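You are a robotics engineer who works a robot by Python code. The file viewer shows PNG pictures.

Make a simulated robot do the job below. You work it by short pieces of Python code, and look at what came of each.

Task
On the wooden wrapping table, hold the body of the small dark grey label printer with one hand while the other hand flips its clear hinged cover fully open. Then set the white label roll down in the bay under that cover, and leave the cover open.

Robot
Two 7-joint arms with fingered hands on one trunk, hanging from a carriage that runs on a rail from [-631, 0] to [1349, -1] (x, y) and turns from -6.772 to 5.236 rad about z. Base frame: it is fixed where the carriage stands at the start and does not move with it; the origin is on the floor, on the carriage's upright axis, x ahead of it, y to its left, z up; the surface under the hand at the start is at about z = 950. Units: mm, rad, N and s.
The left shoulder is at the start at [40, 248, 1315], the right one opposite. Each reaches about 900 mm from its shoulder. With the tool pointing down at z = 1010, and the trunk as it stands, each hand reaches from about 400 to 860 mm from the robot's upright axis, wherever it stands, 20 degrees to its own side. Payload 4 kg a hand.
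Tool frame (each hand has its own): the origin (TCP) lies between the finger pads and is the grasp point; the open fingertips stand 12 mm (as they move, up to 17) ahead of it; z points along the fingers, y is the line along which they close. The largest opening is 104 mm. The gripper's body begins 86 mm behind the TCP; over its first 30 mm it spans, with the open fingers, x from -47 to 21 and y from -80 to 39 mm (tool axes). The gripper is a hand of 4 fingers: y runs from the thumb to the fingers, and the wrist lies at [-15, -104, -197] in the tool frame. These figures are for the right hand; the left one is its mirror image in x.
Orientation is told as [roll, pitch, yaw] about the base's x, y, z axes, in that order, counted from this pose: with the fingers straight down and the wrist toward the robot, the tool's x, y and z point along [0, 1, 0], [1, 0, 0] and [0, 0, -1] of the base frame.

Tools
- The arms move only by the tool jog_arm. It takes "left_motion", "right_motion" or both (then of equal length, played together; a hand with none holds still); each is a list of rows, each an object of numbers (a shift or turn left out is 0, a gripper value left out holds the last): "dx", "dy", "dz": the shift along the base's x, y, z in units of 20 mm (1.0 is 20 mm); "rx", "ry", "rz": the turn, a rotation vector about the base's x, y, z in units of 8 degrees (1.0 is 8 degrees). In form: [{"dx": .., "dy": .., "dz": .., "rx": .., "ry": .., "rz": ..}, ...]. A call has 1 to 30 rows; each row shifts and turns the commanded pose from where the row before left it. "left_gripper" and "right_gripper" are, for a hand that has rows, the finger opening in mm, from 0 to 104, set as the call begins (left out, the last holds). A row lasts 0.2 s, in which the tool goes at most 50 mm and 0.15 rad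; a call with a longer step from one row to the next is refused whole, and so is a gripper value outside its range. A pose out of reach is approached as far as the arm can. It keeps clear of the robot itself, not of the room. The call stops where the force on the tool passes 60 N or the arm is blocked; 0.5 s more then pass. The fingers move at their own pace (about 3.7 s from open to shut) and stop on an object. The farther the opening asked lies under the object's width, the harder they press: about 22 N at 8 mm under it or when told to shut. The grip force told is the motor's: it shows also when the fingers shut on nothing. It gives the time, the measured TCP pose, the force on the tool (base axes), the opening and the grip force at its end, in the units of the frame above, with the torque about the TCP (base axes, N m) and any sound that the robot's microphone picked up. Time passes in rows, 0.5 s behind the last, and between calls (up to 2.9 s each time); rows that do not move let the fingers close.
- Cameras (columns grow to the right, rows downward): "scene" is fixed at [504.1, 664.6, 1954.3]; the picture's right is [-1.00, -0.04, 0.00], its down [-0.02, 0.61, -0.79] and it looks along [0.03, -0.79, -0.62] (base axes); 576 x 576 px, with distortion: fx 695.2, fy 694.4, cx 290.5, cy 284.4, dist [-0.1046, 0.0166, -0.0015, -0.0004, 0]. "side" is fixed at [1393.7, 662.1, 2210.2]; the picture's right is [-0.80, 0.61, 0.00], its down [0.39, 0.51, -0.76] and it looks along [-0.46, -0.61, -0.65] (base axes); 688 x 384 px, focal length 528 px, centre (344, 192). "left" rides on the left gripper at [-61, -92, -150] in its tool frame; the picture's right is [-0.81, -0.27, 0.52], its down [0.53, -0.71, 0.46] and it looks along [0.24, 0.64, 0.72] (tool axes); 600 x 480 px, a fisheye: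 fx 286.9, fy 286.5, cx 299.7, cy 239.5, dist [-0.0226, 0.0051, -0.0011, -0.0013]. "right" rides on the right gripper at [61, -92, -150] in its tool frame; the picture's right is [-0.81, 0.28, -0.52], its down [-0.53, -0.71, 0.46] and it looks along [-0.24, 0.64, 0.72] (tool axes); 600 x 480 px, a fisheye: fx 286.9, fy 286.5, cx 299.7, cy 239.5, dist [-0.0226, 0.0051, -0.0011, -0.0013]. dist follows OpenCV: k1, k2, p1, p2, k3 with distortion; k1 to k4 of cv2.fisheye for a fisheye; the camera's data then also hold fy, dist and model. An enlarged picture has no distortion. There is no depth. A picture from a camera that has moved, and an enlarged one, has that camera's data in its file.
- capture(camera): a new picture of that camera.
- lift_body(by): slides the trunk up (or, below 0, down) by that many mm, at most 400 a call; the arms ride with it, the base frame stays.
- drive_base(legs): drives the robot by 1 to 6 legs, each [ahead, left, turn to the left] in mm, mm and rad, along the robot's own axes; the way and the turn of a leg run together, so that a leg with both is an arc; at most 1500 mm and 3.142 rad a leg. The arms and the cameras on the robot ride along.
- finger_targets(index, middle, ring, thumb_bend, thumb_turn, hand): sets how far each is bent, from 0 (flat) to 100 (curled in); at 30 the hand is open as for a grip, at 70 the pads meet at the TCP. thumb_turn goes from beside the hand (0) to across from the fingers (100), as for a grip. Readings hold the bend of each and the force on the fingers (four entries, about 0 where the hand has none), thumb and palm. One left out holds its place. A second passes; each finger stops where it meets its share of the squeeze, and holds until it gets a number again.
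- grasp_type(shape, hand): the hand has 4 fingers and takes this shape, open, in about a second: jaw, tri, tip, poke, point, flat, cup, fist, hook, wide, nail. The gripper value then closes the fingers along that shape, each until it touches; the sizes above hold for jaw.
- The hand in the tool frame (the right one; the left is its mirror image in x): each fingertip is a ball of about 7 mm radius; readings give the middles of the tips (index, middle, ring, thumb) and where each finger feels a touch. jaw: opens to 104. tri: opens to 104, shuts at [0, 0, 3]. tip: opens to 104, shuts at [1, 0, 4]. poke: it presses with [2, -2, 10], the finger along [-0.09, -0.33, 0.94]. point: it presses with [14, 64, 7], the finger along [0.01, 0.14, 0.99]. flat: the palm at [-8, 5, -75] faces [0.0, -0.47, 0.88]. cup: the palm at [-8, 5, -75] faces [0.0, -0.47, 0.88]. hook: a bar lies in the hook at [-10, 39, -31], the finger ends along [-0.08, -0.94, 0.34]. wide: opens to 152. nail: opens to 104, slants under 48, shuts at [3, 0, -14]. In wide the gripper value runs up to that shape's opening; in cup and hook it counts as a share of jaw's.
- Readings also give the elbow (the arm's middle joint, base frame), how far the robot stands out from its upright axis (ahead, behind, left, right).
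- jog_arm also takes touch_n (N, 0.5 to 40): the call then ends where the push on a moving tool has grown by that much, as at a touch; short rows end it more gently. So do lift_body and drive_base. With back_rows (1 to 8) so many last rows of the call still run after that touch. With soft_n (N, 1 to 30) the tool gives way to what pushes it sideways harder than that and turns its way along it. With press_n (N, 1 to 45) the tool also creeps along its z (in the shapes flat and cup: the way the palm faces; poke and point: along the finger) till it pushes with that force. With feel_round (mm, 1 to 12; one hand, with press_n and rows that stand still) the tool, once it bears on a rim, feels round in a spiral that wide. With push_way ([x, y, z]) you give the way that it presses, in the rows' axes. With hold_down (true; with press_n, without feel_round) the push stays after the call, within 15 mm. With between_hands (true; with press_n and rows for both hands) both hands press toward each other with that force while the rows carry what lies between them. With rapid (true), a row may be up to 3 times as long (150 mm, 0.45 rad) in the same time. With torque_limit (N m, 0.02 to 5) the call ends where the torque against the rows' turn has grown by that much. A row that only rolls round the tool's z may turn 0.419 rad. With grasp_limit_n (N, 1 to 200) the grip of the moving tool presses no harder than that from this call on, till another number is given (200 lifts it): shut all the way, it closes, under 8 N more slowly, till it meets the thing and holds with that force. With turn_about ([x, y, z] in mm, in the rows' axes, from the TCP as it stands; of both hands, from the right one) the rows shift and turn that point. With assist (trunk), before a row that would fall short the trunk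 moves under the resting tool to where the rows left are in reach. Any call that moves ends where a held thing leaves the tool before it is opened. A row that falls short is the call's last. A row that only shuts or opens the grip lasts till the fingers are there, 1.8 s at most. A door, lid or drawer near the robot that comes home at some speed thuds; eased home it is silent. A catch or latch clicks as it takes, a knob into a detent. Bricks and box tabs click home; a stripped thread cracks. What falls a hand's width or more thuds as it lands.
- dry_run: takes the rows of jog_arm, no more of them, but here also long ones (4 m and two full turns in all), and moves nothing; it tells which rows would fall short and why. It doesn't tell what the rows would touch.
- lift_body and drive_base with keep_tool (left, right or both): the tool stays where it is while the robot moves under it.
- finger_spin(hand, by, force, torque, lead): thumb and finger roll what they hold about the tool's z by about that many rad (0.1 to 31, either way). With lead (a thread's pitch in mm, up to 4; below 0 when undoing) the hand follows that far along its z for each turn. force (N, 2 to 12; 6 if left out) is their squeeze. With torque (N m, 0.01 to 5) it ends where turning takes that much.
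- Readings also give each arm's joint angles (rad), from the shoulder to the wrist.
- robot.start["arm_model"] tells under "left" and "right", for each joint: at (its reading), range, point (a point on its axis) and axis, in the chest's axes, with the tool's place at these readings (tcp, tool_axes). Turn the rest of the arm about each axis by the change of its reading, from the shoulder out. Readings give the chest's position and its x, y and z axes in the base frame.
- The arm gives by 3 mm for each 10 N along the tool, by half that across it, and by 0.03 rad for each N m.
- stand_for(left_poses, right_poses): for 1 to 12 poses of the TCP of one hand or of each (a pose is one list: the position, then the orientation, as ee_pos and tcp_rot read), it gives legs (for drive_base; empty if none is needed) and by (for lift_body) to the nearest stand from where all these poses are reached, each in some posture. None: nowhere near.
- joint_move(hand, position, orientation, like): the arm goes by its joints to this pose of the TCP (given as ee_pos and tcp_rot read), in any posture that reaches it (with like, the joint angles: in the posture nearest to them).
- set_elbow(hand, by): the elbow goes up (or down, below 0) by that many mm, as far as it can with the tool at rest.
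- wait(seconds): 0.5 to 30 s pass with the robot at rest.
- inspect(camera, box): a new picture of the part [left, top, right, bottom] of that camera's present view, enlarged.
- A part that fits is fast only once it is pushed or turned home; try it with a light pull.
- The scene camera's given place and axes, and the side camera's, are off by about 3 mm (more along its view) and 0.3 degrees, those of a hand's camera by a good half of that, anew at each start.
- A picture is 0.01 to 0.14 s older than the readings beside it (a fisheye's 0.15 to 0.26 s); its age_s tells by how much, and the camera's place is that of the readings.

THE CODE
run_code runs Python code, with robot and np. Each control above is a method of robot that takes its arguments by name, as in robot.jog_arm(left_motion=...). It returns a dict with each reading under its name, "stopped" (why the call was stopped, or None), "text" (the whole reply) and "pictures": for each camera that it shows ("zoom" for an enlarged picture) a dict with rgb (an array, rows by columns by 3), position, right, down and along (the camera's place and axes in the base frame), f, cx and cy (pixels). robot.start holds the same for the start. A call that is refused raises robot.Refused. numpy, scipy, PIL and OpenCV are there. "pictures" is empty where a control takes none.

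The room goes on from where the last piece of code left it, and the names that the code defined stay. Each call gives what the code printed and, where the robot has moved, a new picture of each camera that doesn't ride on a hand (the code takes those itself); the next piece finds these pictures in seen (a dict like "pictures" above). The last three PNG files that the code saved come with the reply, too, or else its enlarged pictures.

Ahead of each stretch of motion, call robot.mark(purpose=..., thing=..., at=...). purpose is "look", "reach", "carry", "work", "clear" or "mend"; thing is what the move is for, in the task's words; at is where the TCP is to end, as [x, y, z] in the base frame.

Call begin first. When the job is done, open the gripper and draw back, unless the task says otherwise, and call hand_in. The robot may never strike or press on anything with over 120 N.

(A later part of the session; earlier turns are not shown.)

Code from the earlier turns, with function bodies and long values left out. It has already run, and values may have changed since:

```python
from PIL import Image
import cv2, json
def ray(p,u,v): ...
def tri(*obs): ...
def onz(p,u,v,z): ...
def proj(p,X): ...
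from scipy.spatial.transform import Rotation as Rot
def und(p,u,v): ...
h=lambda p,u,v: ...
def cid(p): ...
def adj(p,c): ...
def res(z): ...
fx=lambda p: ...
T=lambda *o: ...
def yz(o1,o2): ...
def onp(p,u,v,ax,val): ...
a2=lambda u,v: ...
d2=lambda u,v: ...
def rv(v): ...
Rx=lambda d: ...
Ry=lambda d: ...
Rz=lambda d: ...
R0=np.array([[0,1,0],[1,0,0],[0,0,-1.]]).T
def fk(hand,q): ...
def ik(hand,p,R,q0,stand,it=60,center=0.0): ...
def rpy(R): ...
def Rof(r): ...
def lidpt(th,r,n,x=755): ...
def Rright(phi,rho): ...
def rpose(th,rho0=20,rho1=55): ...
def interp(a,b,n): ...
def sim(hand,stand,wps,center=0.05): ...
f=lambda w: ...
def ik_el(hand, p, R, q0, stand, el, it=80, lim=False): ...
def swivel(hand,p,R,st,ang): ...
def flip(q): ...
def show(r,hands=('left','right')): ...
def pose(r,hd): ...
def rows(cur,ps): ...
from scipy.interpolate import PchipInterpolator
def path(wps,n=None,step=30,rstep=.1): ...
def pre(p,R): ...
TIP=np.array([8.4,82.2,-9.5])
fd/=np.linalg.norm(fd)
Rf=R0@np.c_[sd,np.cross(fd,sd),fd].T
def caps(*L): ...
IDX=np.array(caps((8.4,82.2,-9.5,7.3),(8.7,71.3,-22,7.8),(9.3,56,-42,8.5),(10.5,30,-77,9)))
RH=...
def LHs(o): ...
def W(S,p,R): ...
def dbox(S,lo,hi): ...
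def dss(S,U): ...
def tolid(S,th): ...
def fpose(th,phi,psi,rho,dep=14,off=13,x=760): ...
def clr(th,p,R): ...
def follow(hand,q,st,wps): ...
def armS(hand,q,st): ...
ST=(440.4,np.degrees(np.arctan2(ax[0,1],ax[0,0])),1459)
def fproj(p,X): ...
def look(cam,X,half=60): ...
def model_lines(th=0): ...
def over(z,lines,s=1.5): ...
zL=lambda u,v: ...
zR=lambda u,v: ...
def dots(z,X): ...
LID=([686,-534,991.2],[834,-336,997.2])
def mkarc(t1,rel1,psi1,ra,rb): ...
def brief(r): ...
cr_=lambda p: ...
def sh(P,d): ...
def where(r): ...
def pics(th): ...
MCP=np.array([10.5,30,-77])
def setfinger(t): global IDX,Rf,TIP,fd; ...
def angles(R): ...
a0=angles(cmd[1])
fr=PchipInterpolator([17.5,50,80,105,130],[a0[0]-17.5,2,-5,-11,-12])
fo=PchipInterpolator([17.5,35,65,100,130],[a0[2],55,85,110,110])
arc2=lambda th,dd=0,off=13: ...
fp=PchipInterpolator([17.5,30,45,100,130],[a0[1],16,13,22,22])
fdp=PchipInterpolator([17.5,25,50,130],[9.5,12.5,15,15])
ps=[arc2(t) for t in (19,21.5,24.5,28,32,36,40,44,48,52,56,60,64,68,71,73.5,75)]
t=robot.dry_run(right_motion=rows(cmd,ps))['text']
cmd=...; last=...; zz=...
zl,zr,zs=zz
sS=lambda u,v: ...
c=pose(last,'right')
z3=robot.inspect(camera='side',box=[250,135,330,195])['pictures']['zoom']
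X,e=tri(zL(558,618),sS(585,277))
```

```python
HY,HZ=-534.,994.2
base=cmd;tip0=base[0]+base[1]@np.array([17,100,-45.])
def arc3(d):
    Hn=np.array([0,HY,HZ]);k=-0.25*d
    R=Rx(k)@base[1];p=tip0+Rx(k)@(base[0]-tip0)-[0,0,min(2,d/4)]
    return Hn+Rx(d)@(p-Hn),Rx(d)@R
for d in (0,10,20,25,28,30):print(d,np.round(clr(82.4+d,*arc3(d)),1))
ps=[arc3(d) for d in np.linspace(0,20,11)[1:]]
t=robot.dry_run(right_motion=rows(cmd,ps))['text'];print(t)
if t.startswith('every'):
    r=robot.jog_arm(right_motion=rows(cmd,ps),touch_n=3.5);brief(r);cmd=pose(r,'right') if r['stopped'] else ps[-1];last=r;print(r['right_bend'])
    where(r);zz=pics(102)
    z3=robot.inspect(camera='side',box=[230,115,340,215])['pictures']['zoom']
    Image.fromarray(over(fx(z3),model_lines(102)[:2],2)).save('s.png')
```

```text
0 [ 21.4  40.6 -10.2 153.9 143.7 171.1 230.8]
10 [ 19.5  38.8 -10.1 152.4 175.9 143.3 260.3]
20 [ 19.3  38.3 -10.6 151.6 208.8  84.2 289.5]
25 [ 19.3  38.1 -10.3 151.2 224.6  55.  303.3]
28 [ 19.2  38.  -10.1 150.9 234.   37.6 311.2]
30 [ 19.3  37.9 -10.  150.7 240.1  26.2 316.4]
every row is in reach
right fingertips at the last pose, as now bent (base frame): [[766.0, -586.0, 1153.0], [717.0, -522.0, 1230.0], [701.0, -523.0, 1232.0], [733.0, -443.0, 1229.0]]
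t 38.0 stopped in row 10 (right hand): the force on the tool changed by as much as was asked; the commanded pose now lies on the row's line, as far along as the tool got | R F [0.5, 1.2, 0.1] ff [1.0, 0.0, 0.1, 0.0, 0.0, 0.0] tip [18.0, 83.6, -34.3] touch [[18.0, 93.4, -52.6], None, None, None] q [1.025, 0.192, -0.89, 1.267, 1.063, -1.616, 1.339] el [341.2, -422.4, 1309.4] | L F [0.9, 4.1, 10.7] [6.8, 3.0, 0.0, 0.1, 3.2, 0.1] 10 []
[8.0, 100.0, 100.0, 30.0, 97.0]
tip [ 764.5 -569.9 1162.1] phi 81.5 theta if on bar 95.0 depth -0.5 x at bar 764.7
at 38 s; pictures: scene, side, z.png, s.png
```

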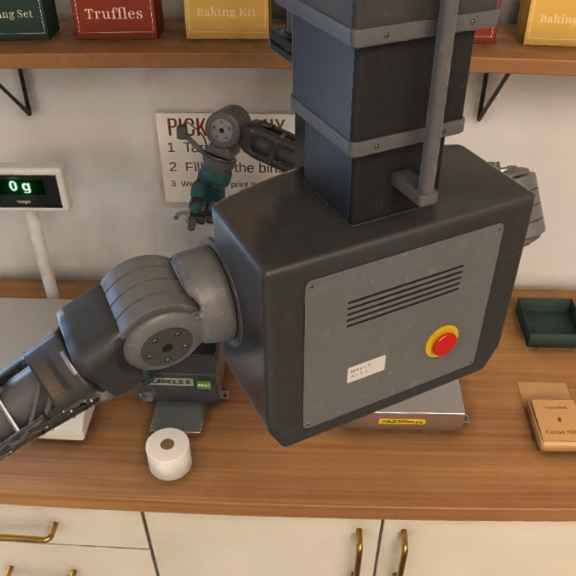

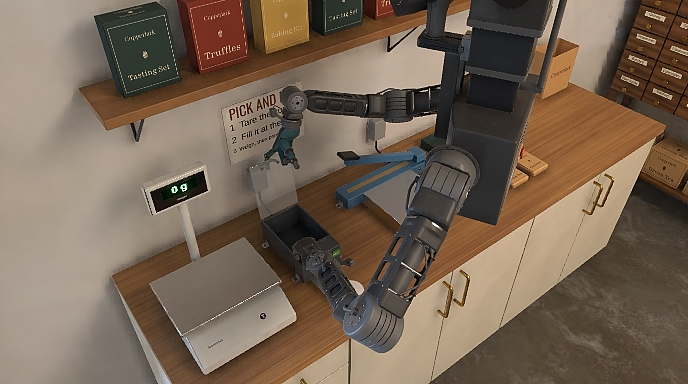

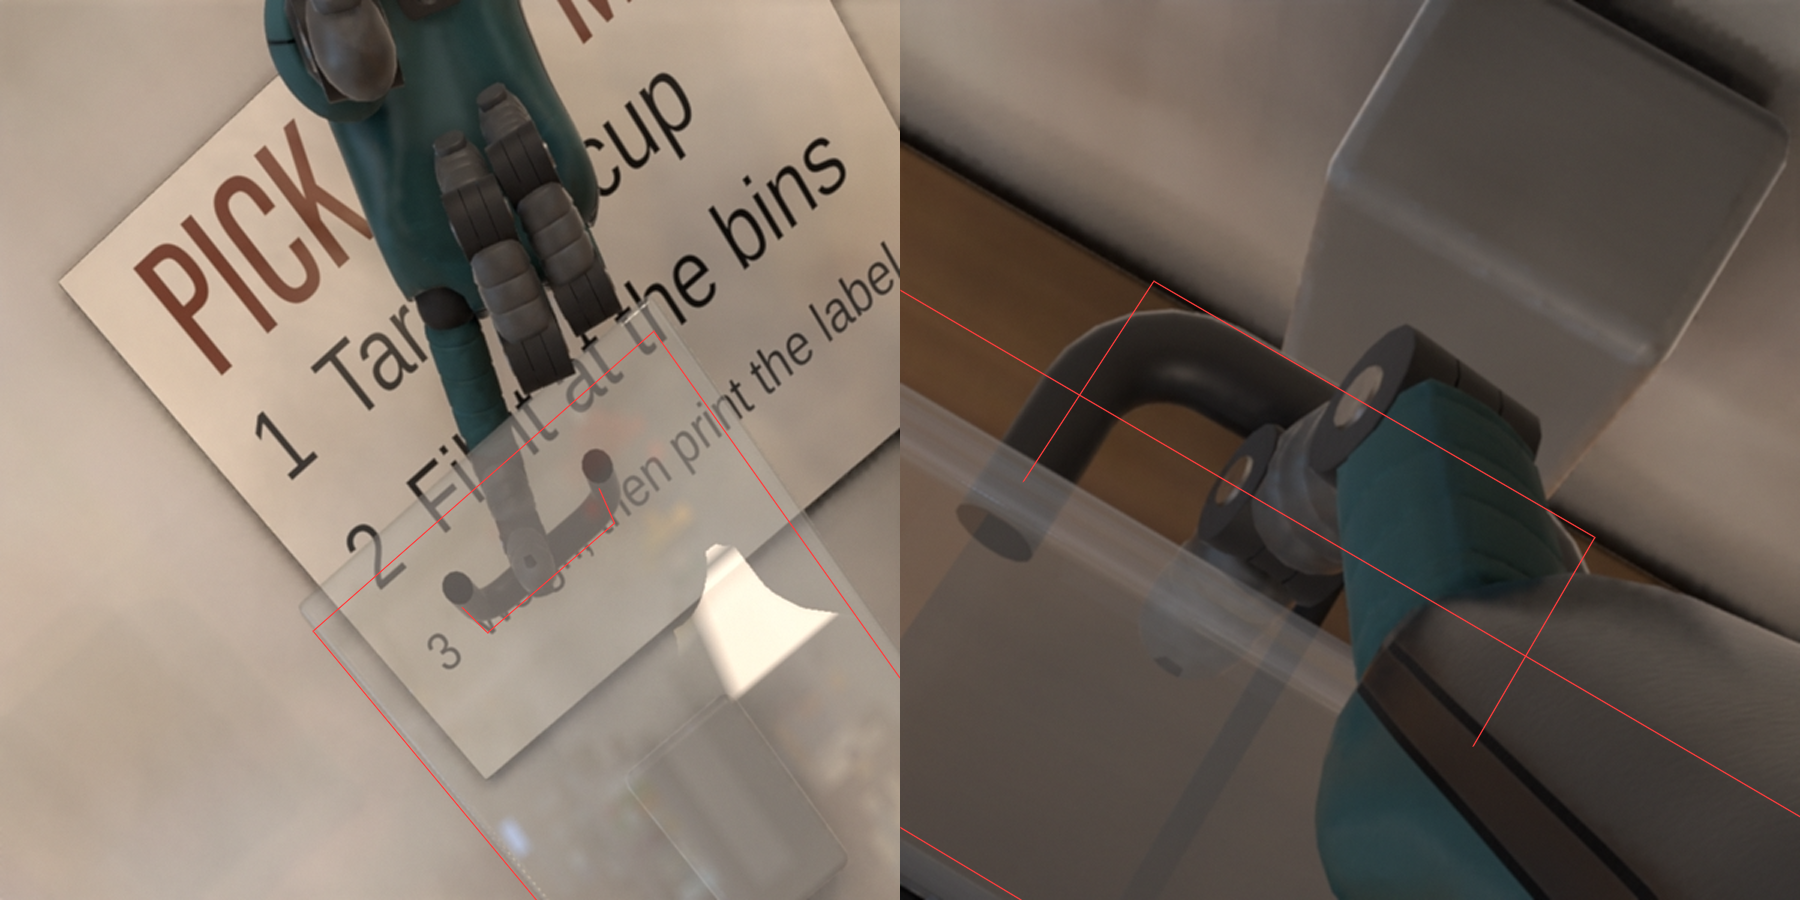

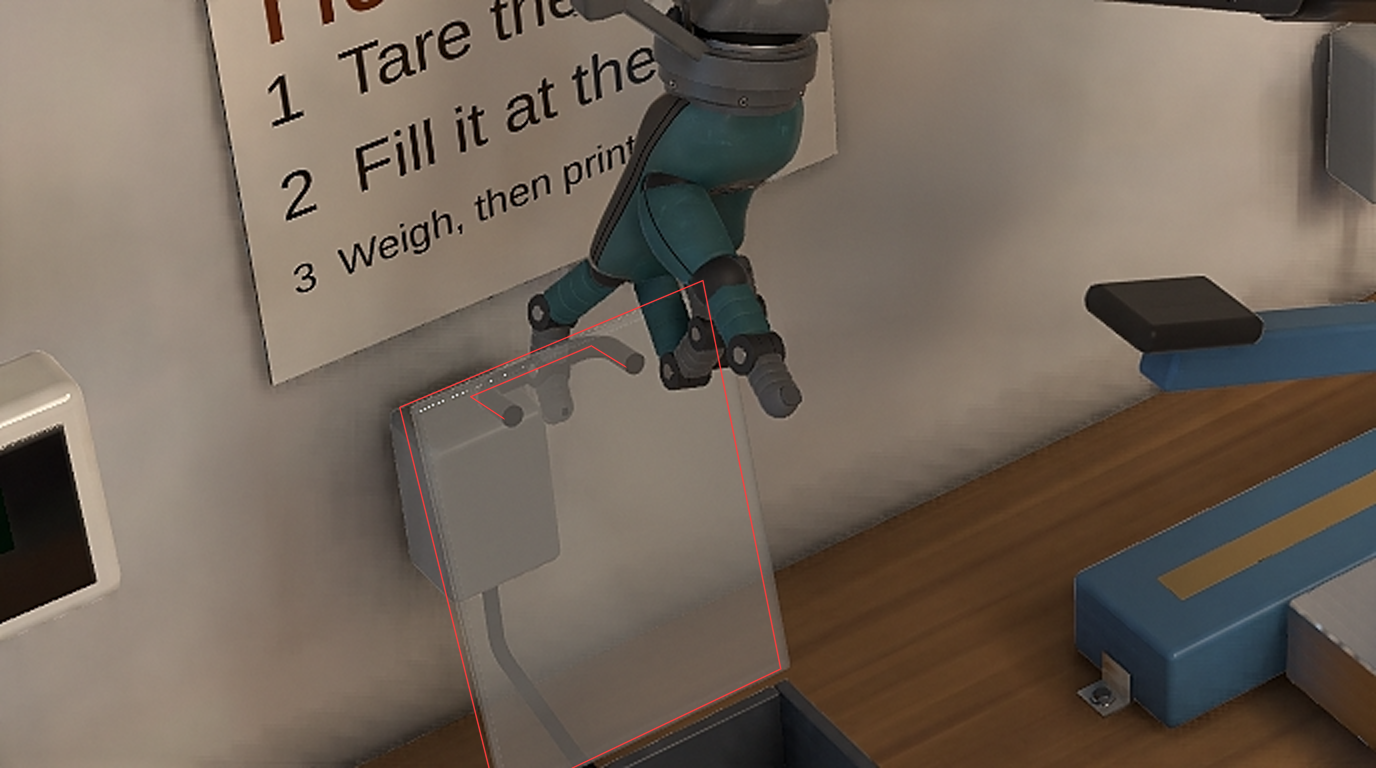

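```python
zl,zr,zs=zz;s3=lambda u,v:(fx(z3),(u-.5)/2,(v-.5)/2)
for o in ([zL(457,587),zR(995,531),s3(513,415)],[zL(597,465),s3(635,364)]):
    X,e=tri(*o);print(X,e,np.degrees(np.arctan2(X[2]-HZ,X[1]-HY))-1,np.hypot(X[2]-HZ,X[1]-HY))
before=zl;z3b=z3
r=robot.jog_arm(right_motion=[dict(dy=-.11)]*4,touch_n=4);brief(r);print(np.array(r['right_ee_pos'])-last['right_ee_pos'],r['right_bend']);last=r;cmd=pose(r,'right')
zz=pics(102)
z3=robot.inspect(camera='side',box=[230,115,340,215])['pictures']['zoom']
Image.fromarray(np.hstack([over(fx(z),model_lines(102)[:2],3)[300:1100,550:1300] for z in(z3b,z3)])).save('s.png')
```

```text
[ 788.1 -567.2 1168.1] [1.4, 1.1, 0.8] 99.80851993054242 177.04081450332282
[ 727.4 -568.5 1167.5] [0.8, 0.8] 100.25905943121771 176.70070741227943
t 39.4 stopped in row 4 (right hand): the force on the tool changed by as much as was asked; the commanded pose now lies on the row's line, as far along as the tool got | R F [-1.1, 2.7, 1.5] ff [4.6, 0.0, 0.0, 0.0, 0.0, 0.1] tip [18.1, 80.7, -33.2] touch [[17.1, 90.6, -51.2], None, None, None] q [1.03, 0.188, -0.887, 1.255, 1.061, -1.614, 1.33] el [343.9, -424.5, 1309.2] | L F [0.9, 3.7, 9.7] [6.7, 3.0, 0.0, 0.1, 3.2, 0.0] 10 []
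[-0.3 -2.7  1.9] [11.0, 100.0, 100.0, 30.0, 97.0]
at 39 s; pictures: scene, side, z.png, s.png
```

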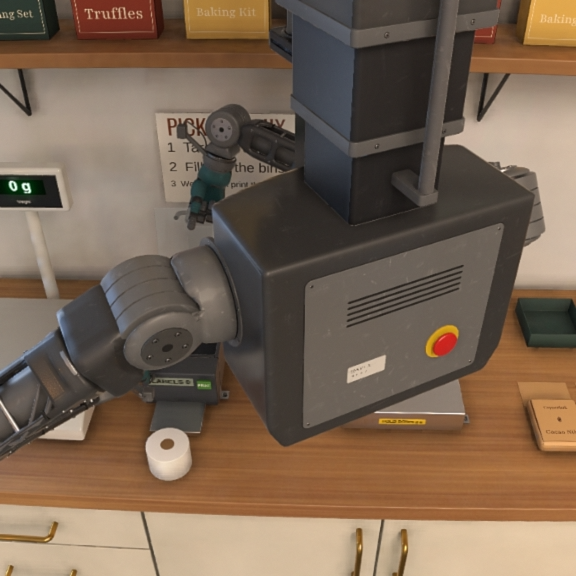

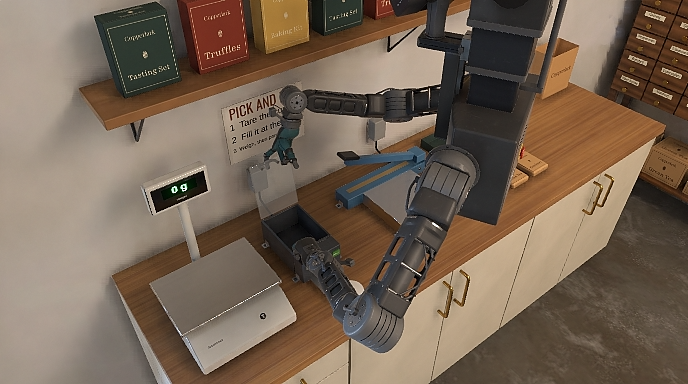

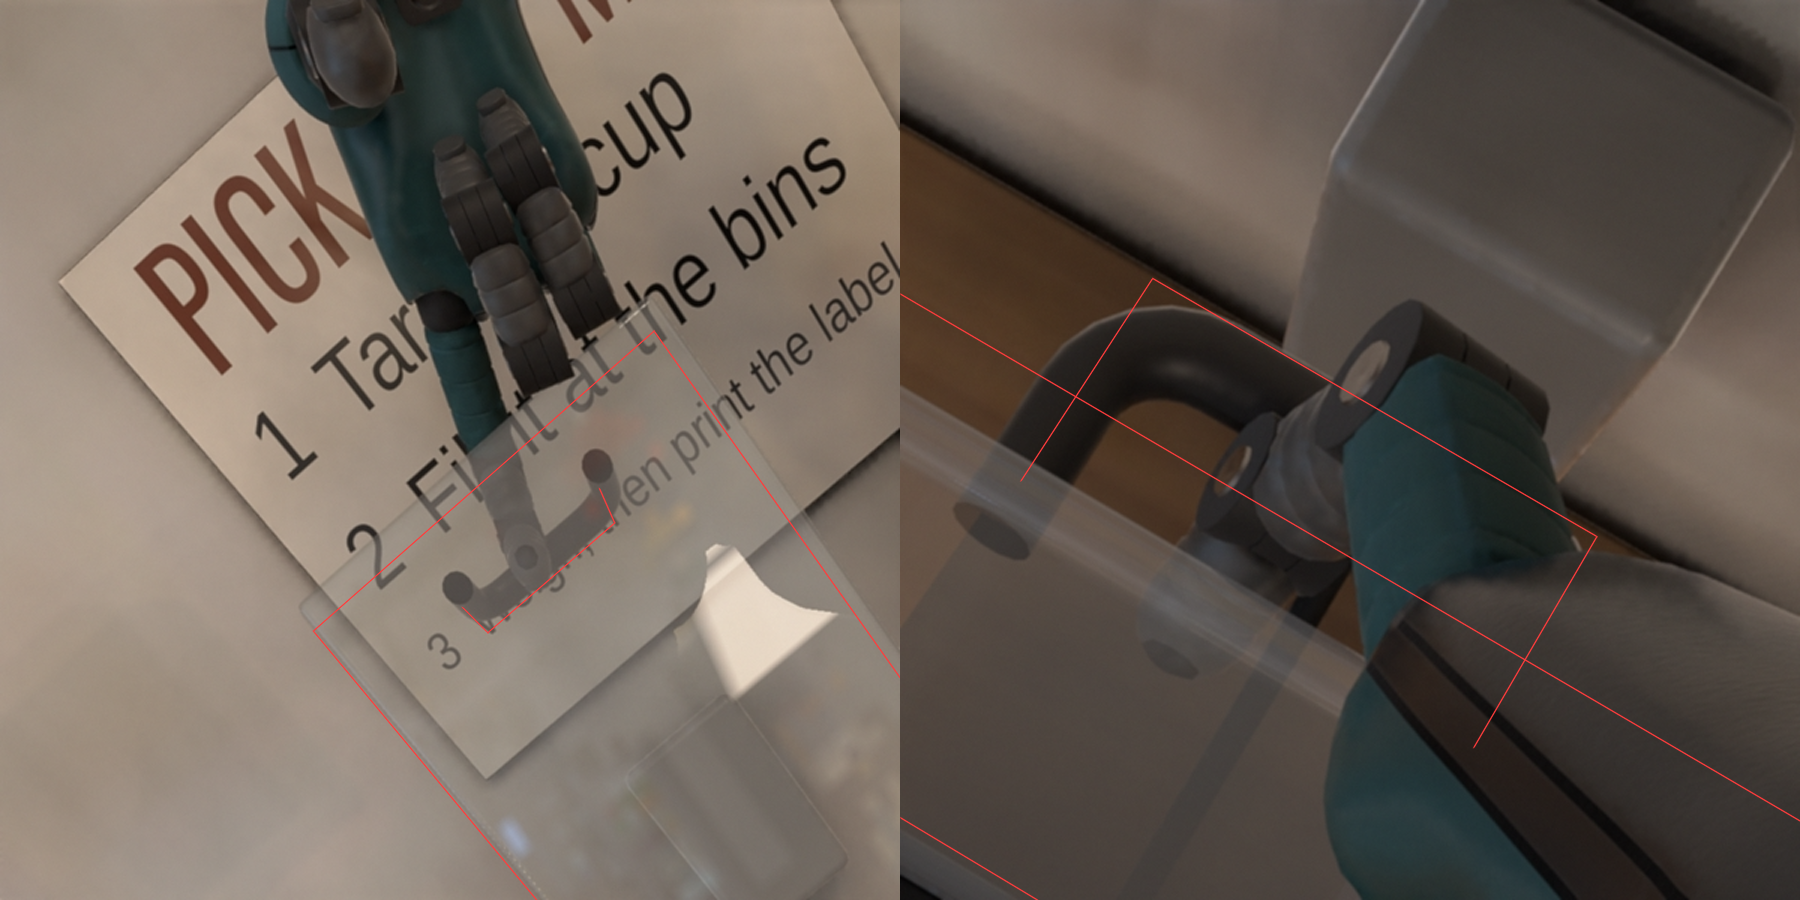

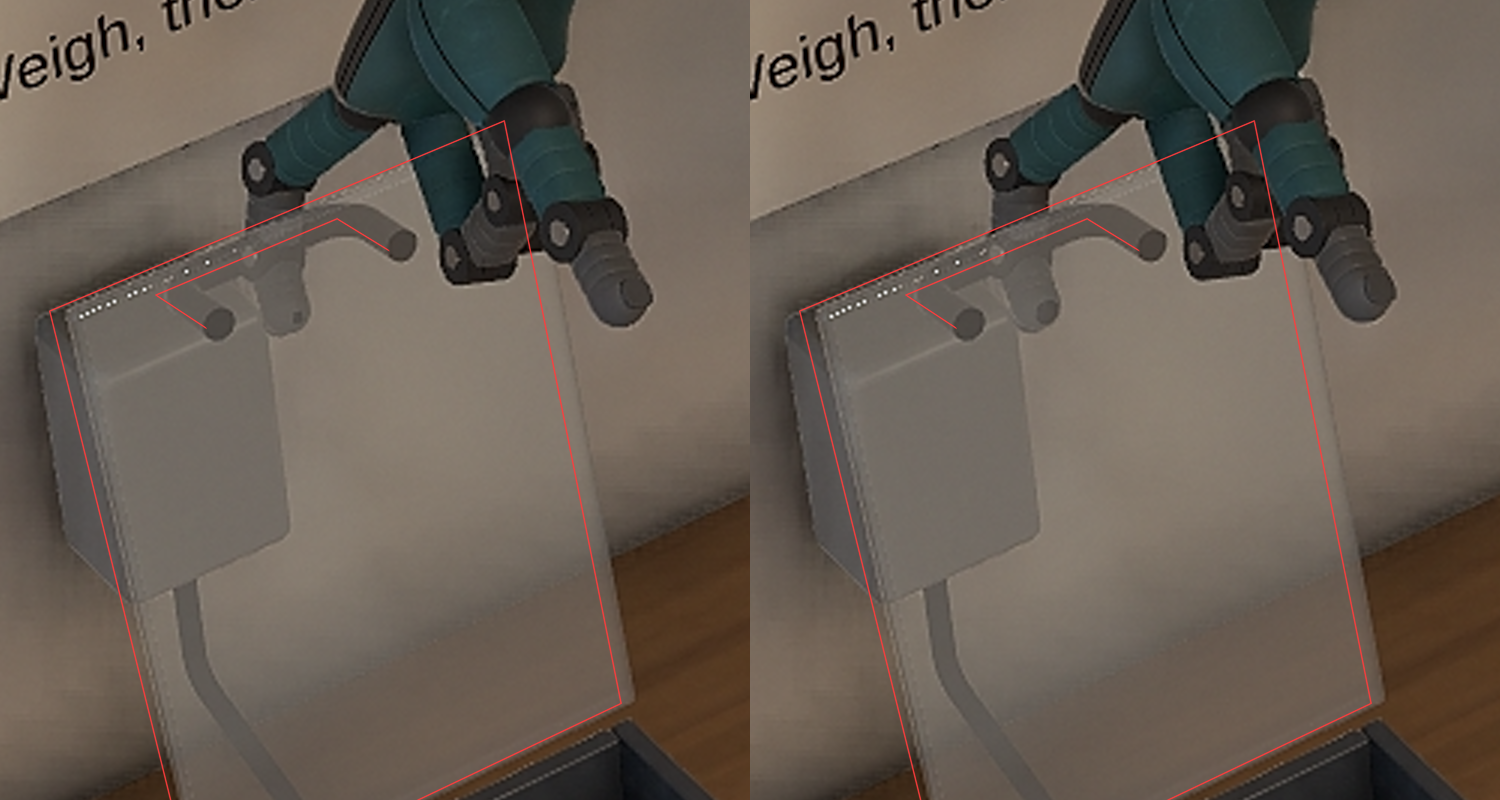

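```python
c0=pose(last,'right');tp=c0[0]+c0[1]@np.array(last['right_fingertips'][0])
def outp(dy,dz,a):
    R=Ry(-a);return tp+[0,dy,dz]+R@(c0[0]-tp),R@c0[1]
ps=[outp(3,4,1),outp(3,14,4),outp(0,29,9),outp(-2,45,14),outp(-1,58,18),outp(3,65,21)]
for p,R in ps:
    S=W(RH,p,R);print(np.round(p+R@[-15,-104,-197]),'shelf',round(dbox(S,[50,-692,1520],[1210,-492,1800])),'lid',round(dbox(tolid(S,100),*LID)),'tip if it returns',np.round(p+R@[8.4,82.2,-9.5]))
_=follow('right',np.array(last['right_joint angles']),ST,[c0,ps[-1]])
t=robot.dry_run(right_motion=rows(c0,ps))['text'];print(t)
if t.startswith('every') and min(dbox(W(RH,*P),[50,-692,1520],[1210,-492,1800]) for P in ps)>20:
    robot.mark(purpose='clear',thing='clear hinged cover',at=[float(v) for v in np.round(ps[-1][0])])
    r=robot.jog_arm(right_motion=rows(c0,ps));brief(r);last=r;cmd=ps[-1];print(r['right_bend'],r['right_ee_pos'],cmd[0])
    zz=pics(102)
```

```text
[ 660. -546. 1394.] shelf 68 lid 21 tip if it returns [ 761. -551. 1149.]
[ 648. -546. 1398.] shelf 64 lid 27 tip if it returns [ 762. -551. 1159.]
[ 629. -549. 1403.] shelf 59 lid 35 tip if it returns [ 764. -554. 1174.]
[ 612. -551. 1406.] shelf 56 lid 43 tip if it returns [ 766. -556. 1190.]
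[ 598. -550. 1408.] shelf 54 lid 51 tip if it returns [ 767. -555. 1203.]
[ 589. -546. 1406.] shelf 56 lid 55 tip if it returns [ 768. -551. 1210.]
    right [ 1.04  0.2  -0.9   1.26  1.08 -1.61  1.34] 0.0 [ 343. -425. 1312.] [ 663. -548. 1392.]
    right [ 0.91  0.37 -0.79  1.55  1.19 -1.37  1.32] 0.0 [ 278. -427. 1287.] [ 589. -545. 1406.]
every row is in reach
right fingertips at the last pose, as now bent (base frame): [[764.0, -569.0, 1227.0], [696.0, -521.0, 1274.0], [680.0, -522.0, 1270.0], [711.0, -442.0, 1278.0]]
t 41.0 None | R F [0.0, -0.9, 0.0] ff [0.0, 0.1, 0.0, 0.1, 0.0, 0.0] tip [17.7, 77.6, -32.9] touch None q [0.869, 0.33, -0.714, 1.545, 1.133, -1.419, 1.295] el [286.0, -417.8, 1275.2] | L F [-0.3, 4.4, 10.3] [6.6, 2.9, 0.0, 0.0, 3.4, 0.0] 10 []
[13.0, 100.0, 100.0, 30.0, 97.0] [733.3, -487.6, 1244.5] [ 733.48244185 -484.7        1247.06823687]
at 41 s; pictures: scene, side, z.png, s.png
```

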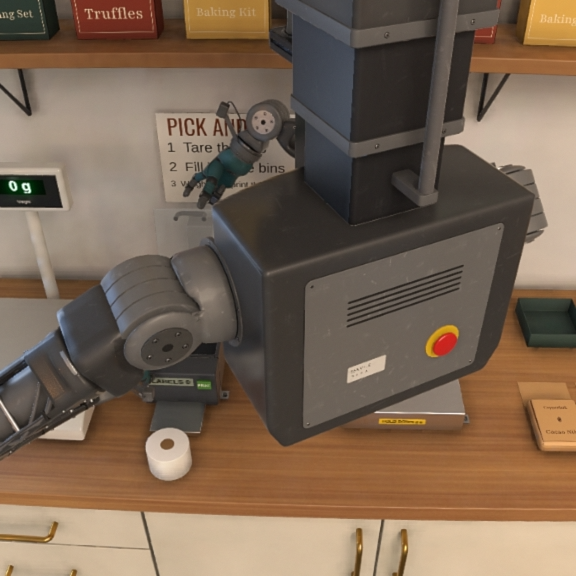

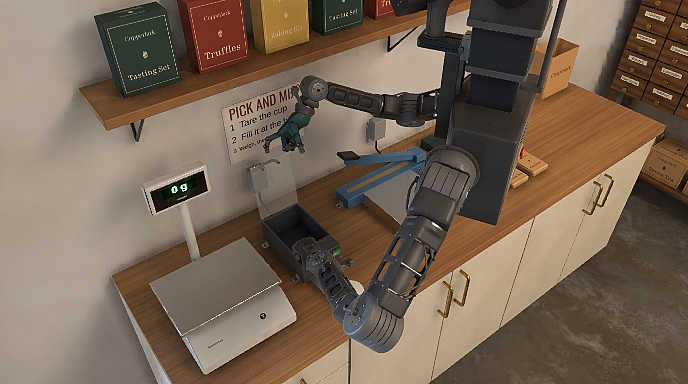

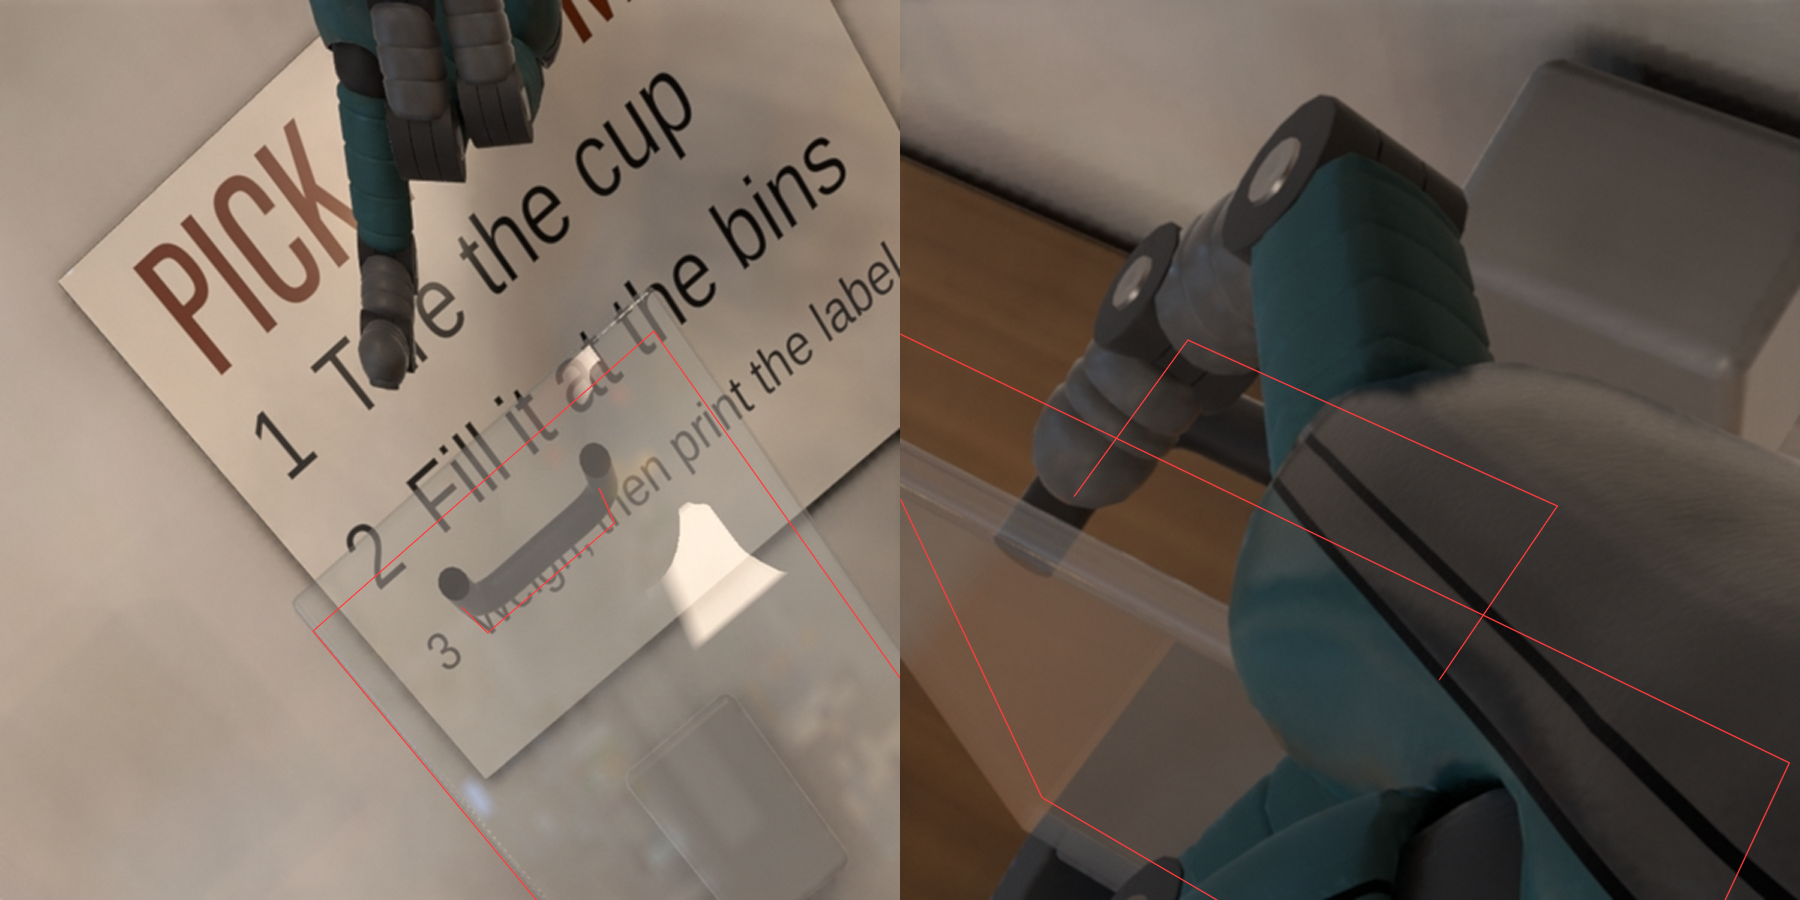

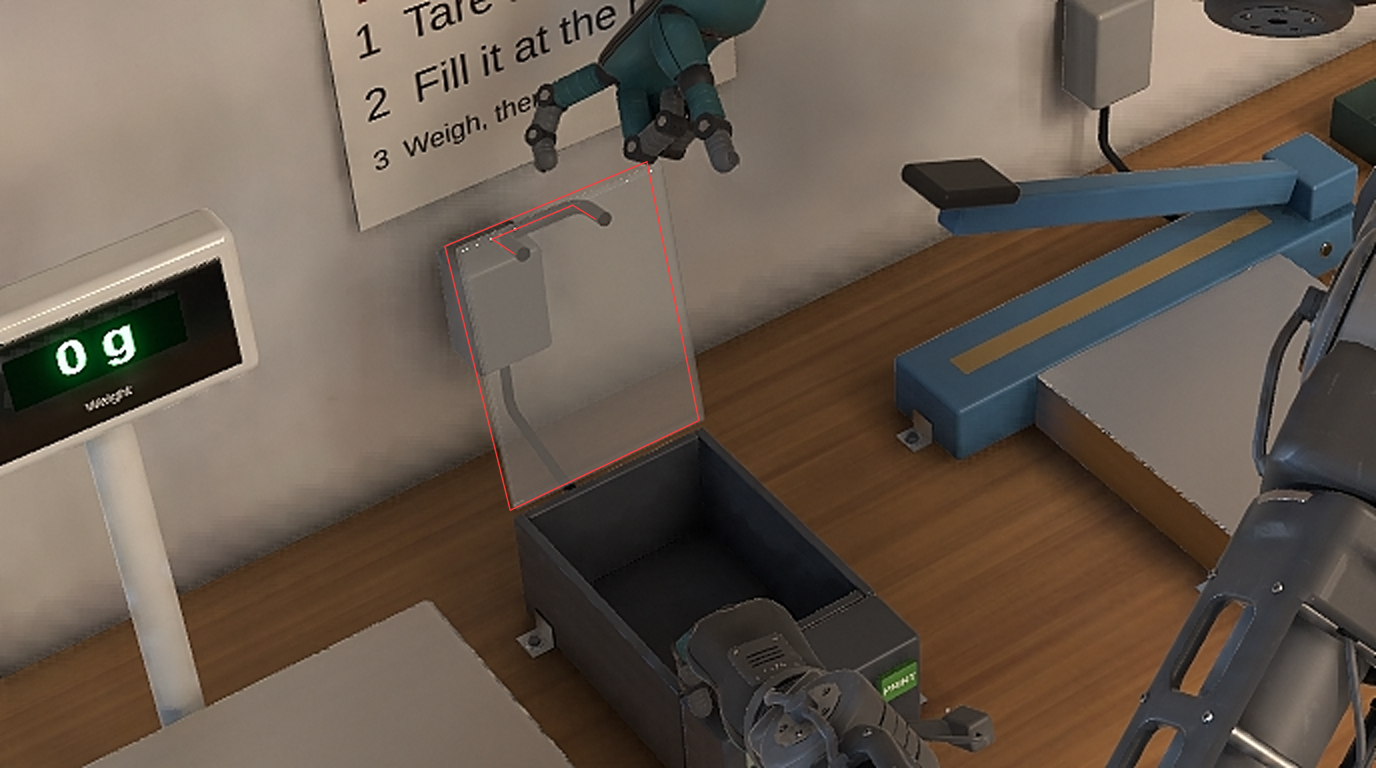

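```python
zl,zr,zs=zz
def ang_from(o,rad=176.9):
    a,d=ray(*o);ts=np.linspace(50,2500,50000);P=a+ts[:,None]*d;k=np.argmin(np.abs(np.hypot(P[:,1]-HY,P[:,2]-HZ)-rad)+1e3*(np.abs(P[:,1]+565)>40));return np.degrees(np.arctan2(P[k,2]-HZ,P[k,1]-HY))-1
print('left cam: before',ang_from(zL(457,587)),ang_from(zL(597,465)),'now',ang_from(zL(453.5,583.5)),ang_from(zL(594.5,459.5)))
z4=robot.inspect(camera='side',box=[230,115,340,215])['pictures']['zoom']
def blob(z,u,v):
    g=cv2.GaussianBlur(cv2.resize(z['rgb'],None,fx=8,fy=8,interpolation=cv2.INTER_CUBIC).astype(np.float32).mean(2),(0,0),22)[v*8-60:v*8+60,u*8-60:u*8+60]
    k=np.unravel_index(g.argmin(),g.shape);return u+(k[1]-60)/8,v+(k[0]-60)/8
for z in (z3b,z3,z4):
    for (u,v),x in(((257,207),789),((318,182),729)):
        b_=blob(z,u,v);X=onp(z,*b_,0,x);print(b_,X,round(np.degrees(np.arctan2(X[2]-HZ,X[1]-HY))-1,2))
```

```text
left cam: before 100.18966462292951 100.17623978152663 now 98.9511360122038 98.7477581337158
(np.float64(256.0), np.float64(207.625)) [ 789.  -567.2 1168.6] 99.78
(np.float64(316.5), np.float64(181.375)) [ 729.  -568.2 1168.3] 100.11
(np.float64(256.0), np.float64(207.625)) [ 789.  -567.2 1168.6] 99.78
(np.float64(316.5), np.float64(181.375)) [ 729.  -568.2 1168.3] 100.11
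(np.float64(258.625), np.float64(209.625)) [ 789.  -562.8 1169.2] 98.35
(np.float64(319.125), np.float64(183.125)) [ 729.  -563.8 1169.1] 98.67
at 41 s; pictures: 118_zoom.png
```

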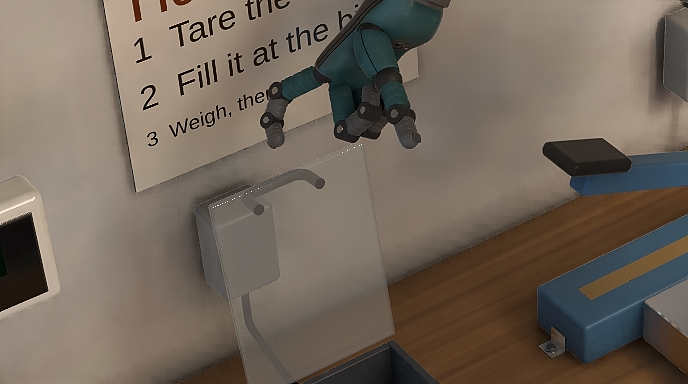

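```python
c0=pose(last,'right');tp=c0[0]+c0[1]@np.array(last['right_fingertips'][0]);print(tp)
at=lambda X:(c0[0]+np.array(X)-tp,c0[1])
ps=path([c0,at([750,-538,1212]),at([738,-532,1180])],n=5)
robot.mark(purpose='mend',thing='clear hinged cover (press it to its stop)',at=[float(v) for v in np.round(at([738,-551,1180])[0])])
r=robot.jog_arm(right_motion=rows(c0,ps));brief(r)
if not r['stopped'] and r['right_finger forces'][0]<1:
    r=robot.jog_arm(right_motion=[dict(dy=-.22)]*3+[dict(dy=-.13)]*5,touch_n=2.5);brief(r)
last=r;c=pose(r,'right');print(c[0]+c[1]@np.array(r['right_fingertips'][0]))
def lidang():
    z=robot.inspect(camera='side',box=[230,115,340,215])['pictures']['zoom']
    for (u,v),x in(((257,207),789),((318,182),729)):
        b_=blob(z,u,v);X=onp(z,*b_,0,x);print('lid',round(np.degrees(np.arctan2(X[2]-HZ,X[1]-HY))-1,2))
lidang()
```

```text
[ 762.00681577 -567.27644334 1228.84614727]
t 42.4 None | R F [-0.3, 0.2, -1.2] ff [0.0, 0.1, 0.0, 0.1, 0.0, 0.0] tip [17.7, 77.6, -32.9] touch None q [0.717, 0.4, -0.733, 1.691, 1.084, -1.354, 1.323] el [252.1, -396.9, 1239.3] | L F [0.5, 5.2, 9.8] [6.7, 2.9, 0.1, 0.0, 3.3, 0.0] 10 []
t 43.4 stopped in row 3 (right hand): the force on the tool changed by as much as was asked; the commanded pose now lies on the row's line, as far along as the tool got | R F [0.0, 0.7, 0.6] ff [0.7, 0.1, 0.0, 0.0, 0.0, 0.1] tip [17.7, 77.6, -32.9] touch [[15.4, 81.8, -68.6], None, None, None] q [0.723, 0.396, -0.73, 1.679, 1.086, -1.356, 1.314] el [252.4, -396.7, 1244.8] | L F [0.9, 3.4, 9.7] [6.6, 3.1, 0.0, 0.0, 3.3, 0.1] 10 []
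[ 739.80146745 -534.45355756 1179.65020669]
lid 99.82
lid 96.28
at 43 s; pictures: scene, side, 121_zoom.png
```

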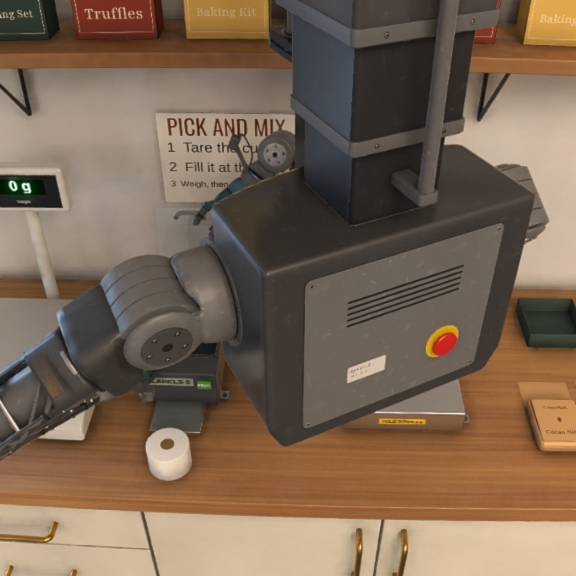

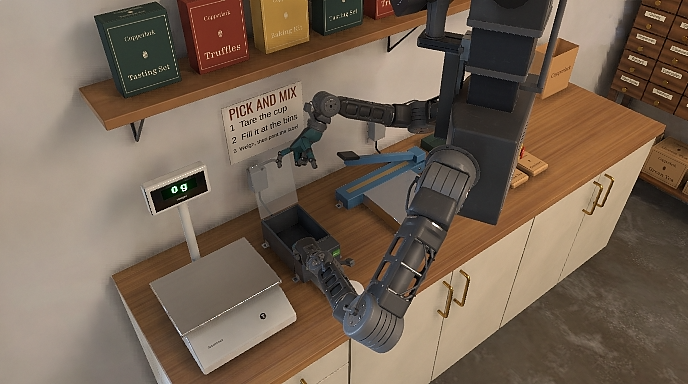

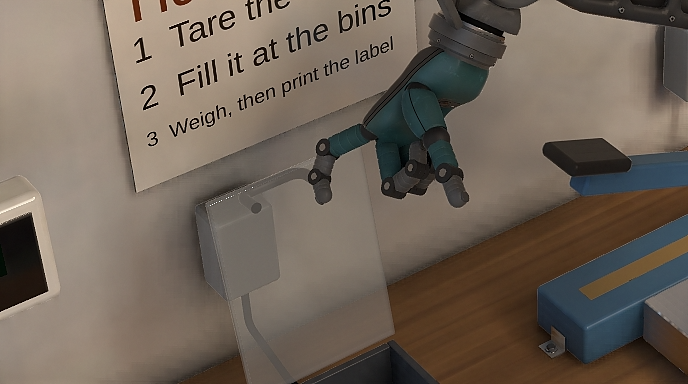

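```python
cl=pose(last,'left');cr=pose(last,'right')
RG=Rz(-98)@R0;ROLL=np.array([756.5,-138.2,957]);G0=ROLL-RG@[5,0,-12]
Lh2=(G0+[0,0,48],RG)
psl=path([cl,(cl[0]+[-2,10,26],cl[1]),([775,-205,1030],Rz(-99)@Ry(-10)@R0),(G0+[1,-6,66],RG),Lh2],n=14)
Rpark=(cr[0]+[-115,62,8],cr[1])
psr=path([cr,(cr[0]+[-10,22,3],cr[1]),Rpark],n=9);psr+=[psr[-1]]*5
_=follow('left',np.array(last['left_joint angles']),ST,[cl]+psl[2::3]+[Lh2,(G0,RG),(G0+[0,-30,110],RG),([755,-434,1060],Rz(-92)@R0),([755,-434,952],Rz(-92)@R0)])
_=follow('right',np.array(last['right_joint angles']),ST,[cr,Rpark])
t=robot.dry_run(left_motion=rows(cl,psl),right_motion=rows(cr,psr))['text'];print(t)
t2=robot.dry_run(left_motion=rows(cl,psl+[(G0,RG),(G0+[0,-30,110],RG),([755,-434,1060],Rz(-92)@R0),([755,-434,952],Rz(-92)@R0)]))['text'];print(t2)
if t.startswith('every') and t2.startswith('every'):
    robot.mark(purpose='reach',thing='white label roll',at=[float(v) for v in np.round(G0)])
    r=robot.jog_arm(left_motion=rows(cl,psl),right_motion=rows(cr,psr),left_gripper=104,right_gripper=104);show(r);last=r
    pl2,zl2=look('left',ROLL+[0,0,10],100)
    circ=lambda c,rad=40:[np.array(c)+[rad*np.cos(a),rad*np.sin(a),0] for a in np.linspace(0,2*np.pi,40)]
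    zs=robot.inspect(camera='scene',box=[100,360,240,500])['pictures']['zoom']
    Image.fromarray(over(zl2,[circ(ROLL)])).save('z.png');Image.fromarray(over(fx(zs),[circ(ROLL)])).save('s.png');lidang()
```

```text
left [ 0.17  1.1  -0.97  1.97 -0.25 -0.19  1.09] 0.0 [ 944.  174. 1295.] [ 853. -125. 1132.]
    left [ 0.19  1.19 -0.98  2.08 -0.19 -0.24  1.09] 0.0 [ 955.  183. 1320.] [ 849. -114. 1162.]
    left [ 0.26  1.31 -1.11  2.24 -0.03 -0.4   1.01] 0.0 [ 967.  191. 1355.] [ 827.  -89. 1193.]
    left [ 0.24  1.38 -1.15  2.37  0.05 -0.54  0.96] 0.0 [ 970.  202. 1376.] [ 801.  -61. 1211.]
    left [ 0.2   1.39 -1.19  2.41  0.07 -0.65  0.93] 0.0 [ 968.  207. 1376.] [ 782.  -41. 1207.]
    left [ 0.16  1.36 -1.2   2.37  0.01 -0.63  0.95] 0.0 [ 965.  207. 1368.] [ 781.  -36. 1190.]
    left [ 0.11  1.26 -1.21  2.23 -0.07 -0.58  0.97] 0.0 [ 954.  203. 1335.] [ 781.  -36. 1142.]
    left [ 0.28  1.4  -1.13  2.48  0.28 -0.74  0.82] 0.022 [ 972.  200. 1383.] [ 784.  -67. 1250.]
    left [ 0.7   0.62 -1.07  1.8   0.59 -1.05  0.52] 0.0 [ 916.   -7. 1255.] [ 774. -330. 1257.]
    left [ 0.6   0.54 -1.13  1.56  0.48 -0.83  0.5 ] 0.0 [ 887.   -4. 1224.] [ 774. -330. 1149.]
    right [ 0.73  0.4  -0.74  1.68  1.09 -1.35  1.32] 0.0 [ 252. -399. 1246.] [ 566. -515. 1355.]
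    right [ 0.51  0.75 -0.66  2.14  1.19 -1.31  1.44] 0.0 [ 125. -377. 1252.] [ 451. -453. 1363.]
every row is in reach
left fingertips at the last pose, as now bent (base frame): [[743.0, -153.0, 986.0], [760.0, -157.0, 985.0], [776.0, -155.0, 989.0], [753.0, -119.0, 987.0]]
right fingertips at the last pose, as now bent (base frame): [[624.0, -472.0, 1188.0], [557.0, -426.0, 1233.0], [541.0, -428.0, 1229.0], [572.0, -348.0, 1237.0]]
every row is in reach
left fingertips at the last pose, as now bent (base frame): [[748.0, -451.0, 945.0], [765.0, -452.0, 944.0], [781.0, -449.0, 948.0], [754.0, -416.0, 946.0]]
t 46.5 stopped: None | base [441.8, 3.6, -1.081] chest [440.3, 0.5, 1459.2]
 
     left
     ee_pos=[752.1, -136.1, 989.1]
     tcp_rot=[-0.003, 0.007, -1.701]
     ft_force=[0.4, -0.1, 0.6]
     opening=98.4
     gripper_force=0.1
     finger forces=[0.0, 0.0, 0.0, 0.0, 0.0, 0.0]
     bend=[30.0, 30.0, 30.0, 34.0, 97.0]
     fingertips=[[-6.4, 58.2, 3.4], [10.8, 60.1, 3.7], [27.7, 60.3, 0.7], [0.1, -59.1, 1.8]]
     joint angles=[0.175, 1.354, -1.215, 2.361, 0.017, -0.635, 0.956]
     elbow=[965.9, 209.5, 1364.6]
 
     right
     ee_pos=[595.8, -392.5, 1204.3]
     tcp_rot=[0.831, 0.612, -1.077]
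     ft_force=[0.6, 0.2, -1.2]
     opening=98.0
     gripper_force=0.0
     finger forces=[0.0, 0.1, 0.0, 0.0, 0.0, 0.0]
     bend=[31.0, 30.0, 30.0, 33.0, 97.0]
     fingertips=[[5.8, 57.0, 3.2], [-11.0, 59.1, 3.9], [-28.4, 60.4, 0.5], [0.2, -59.4, 0.3]]
     joint angles=[0.454, 0.702, -0.593, 2.145, 1.155, -1.365, 1.422]
     elbow=[133.1, -366.3, 1239.4]
  > left joints allow a turn about the tool's z of: [0.349, -2.443]
  > right joints allow a turn about the tool's z of: [1.92, -4.014]
lid 99.89
lid 100.05
at 47 s; pictures: scene, side, z.png, s.png
```

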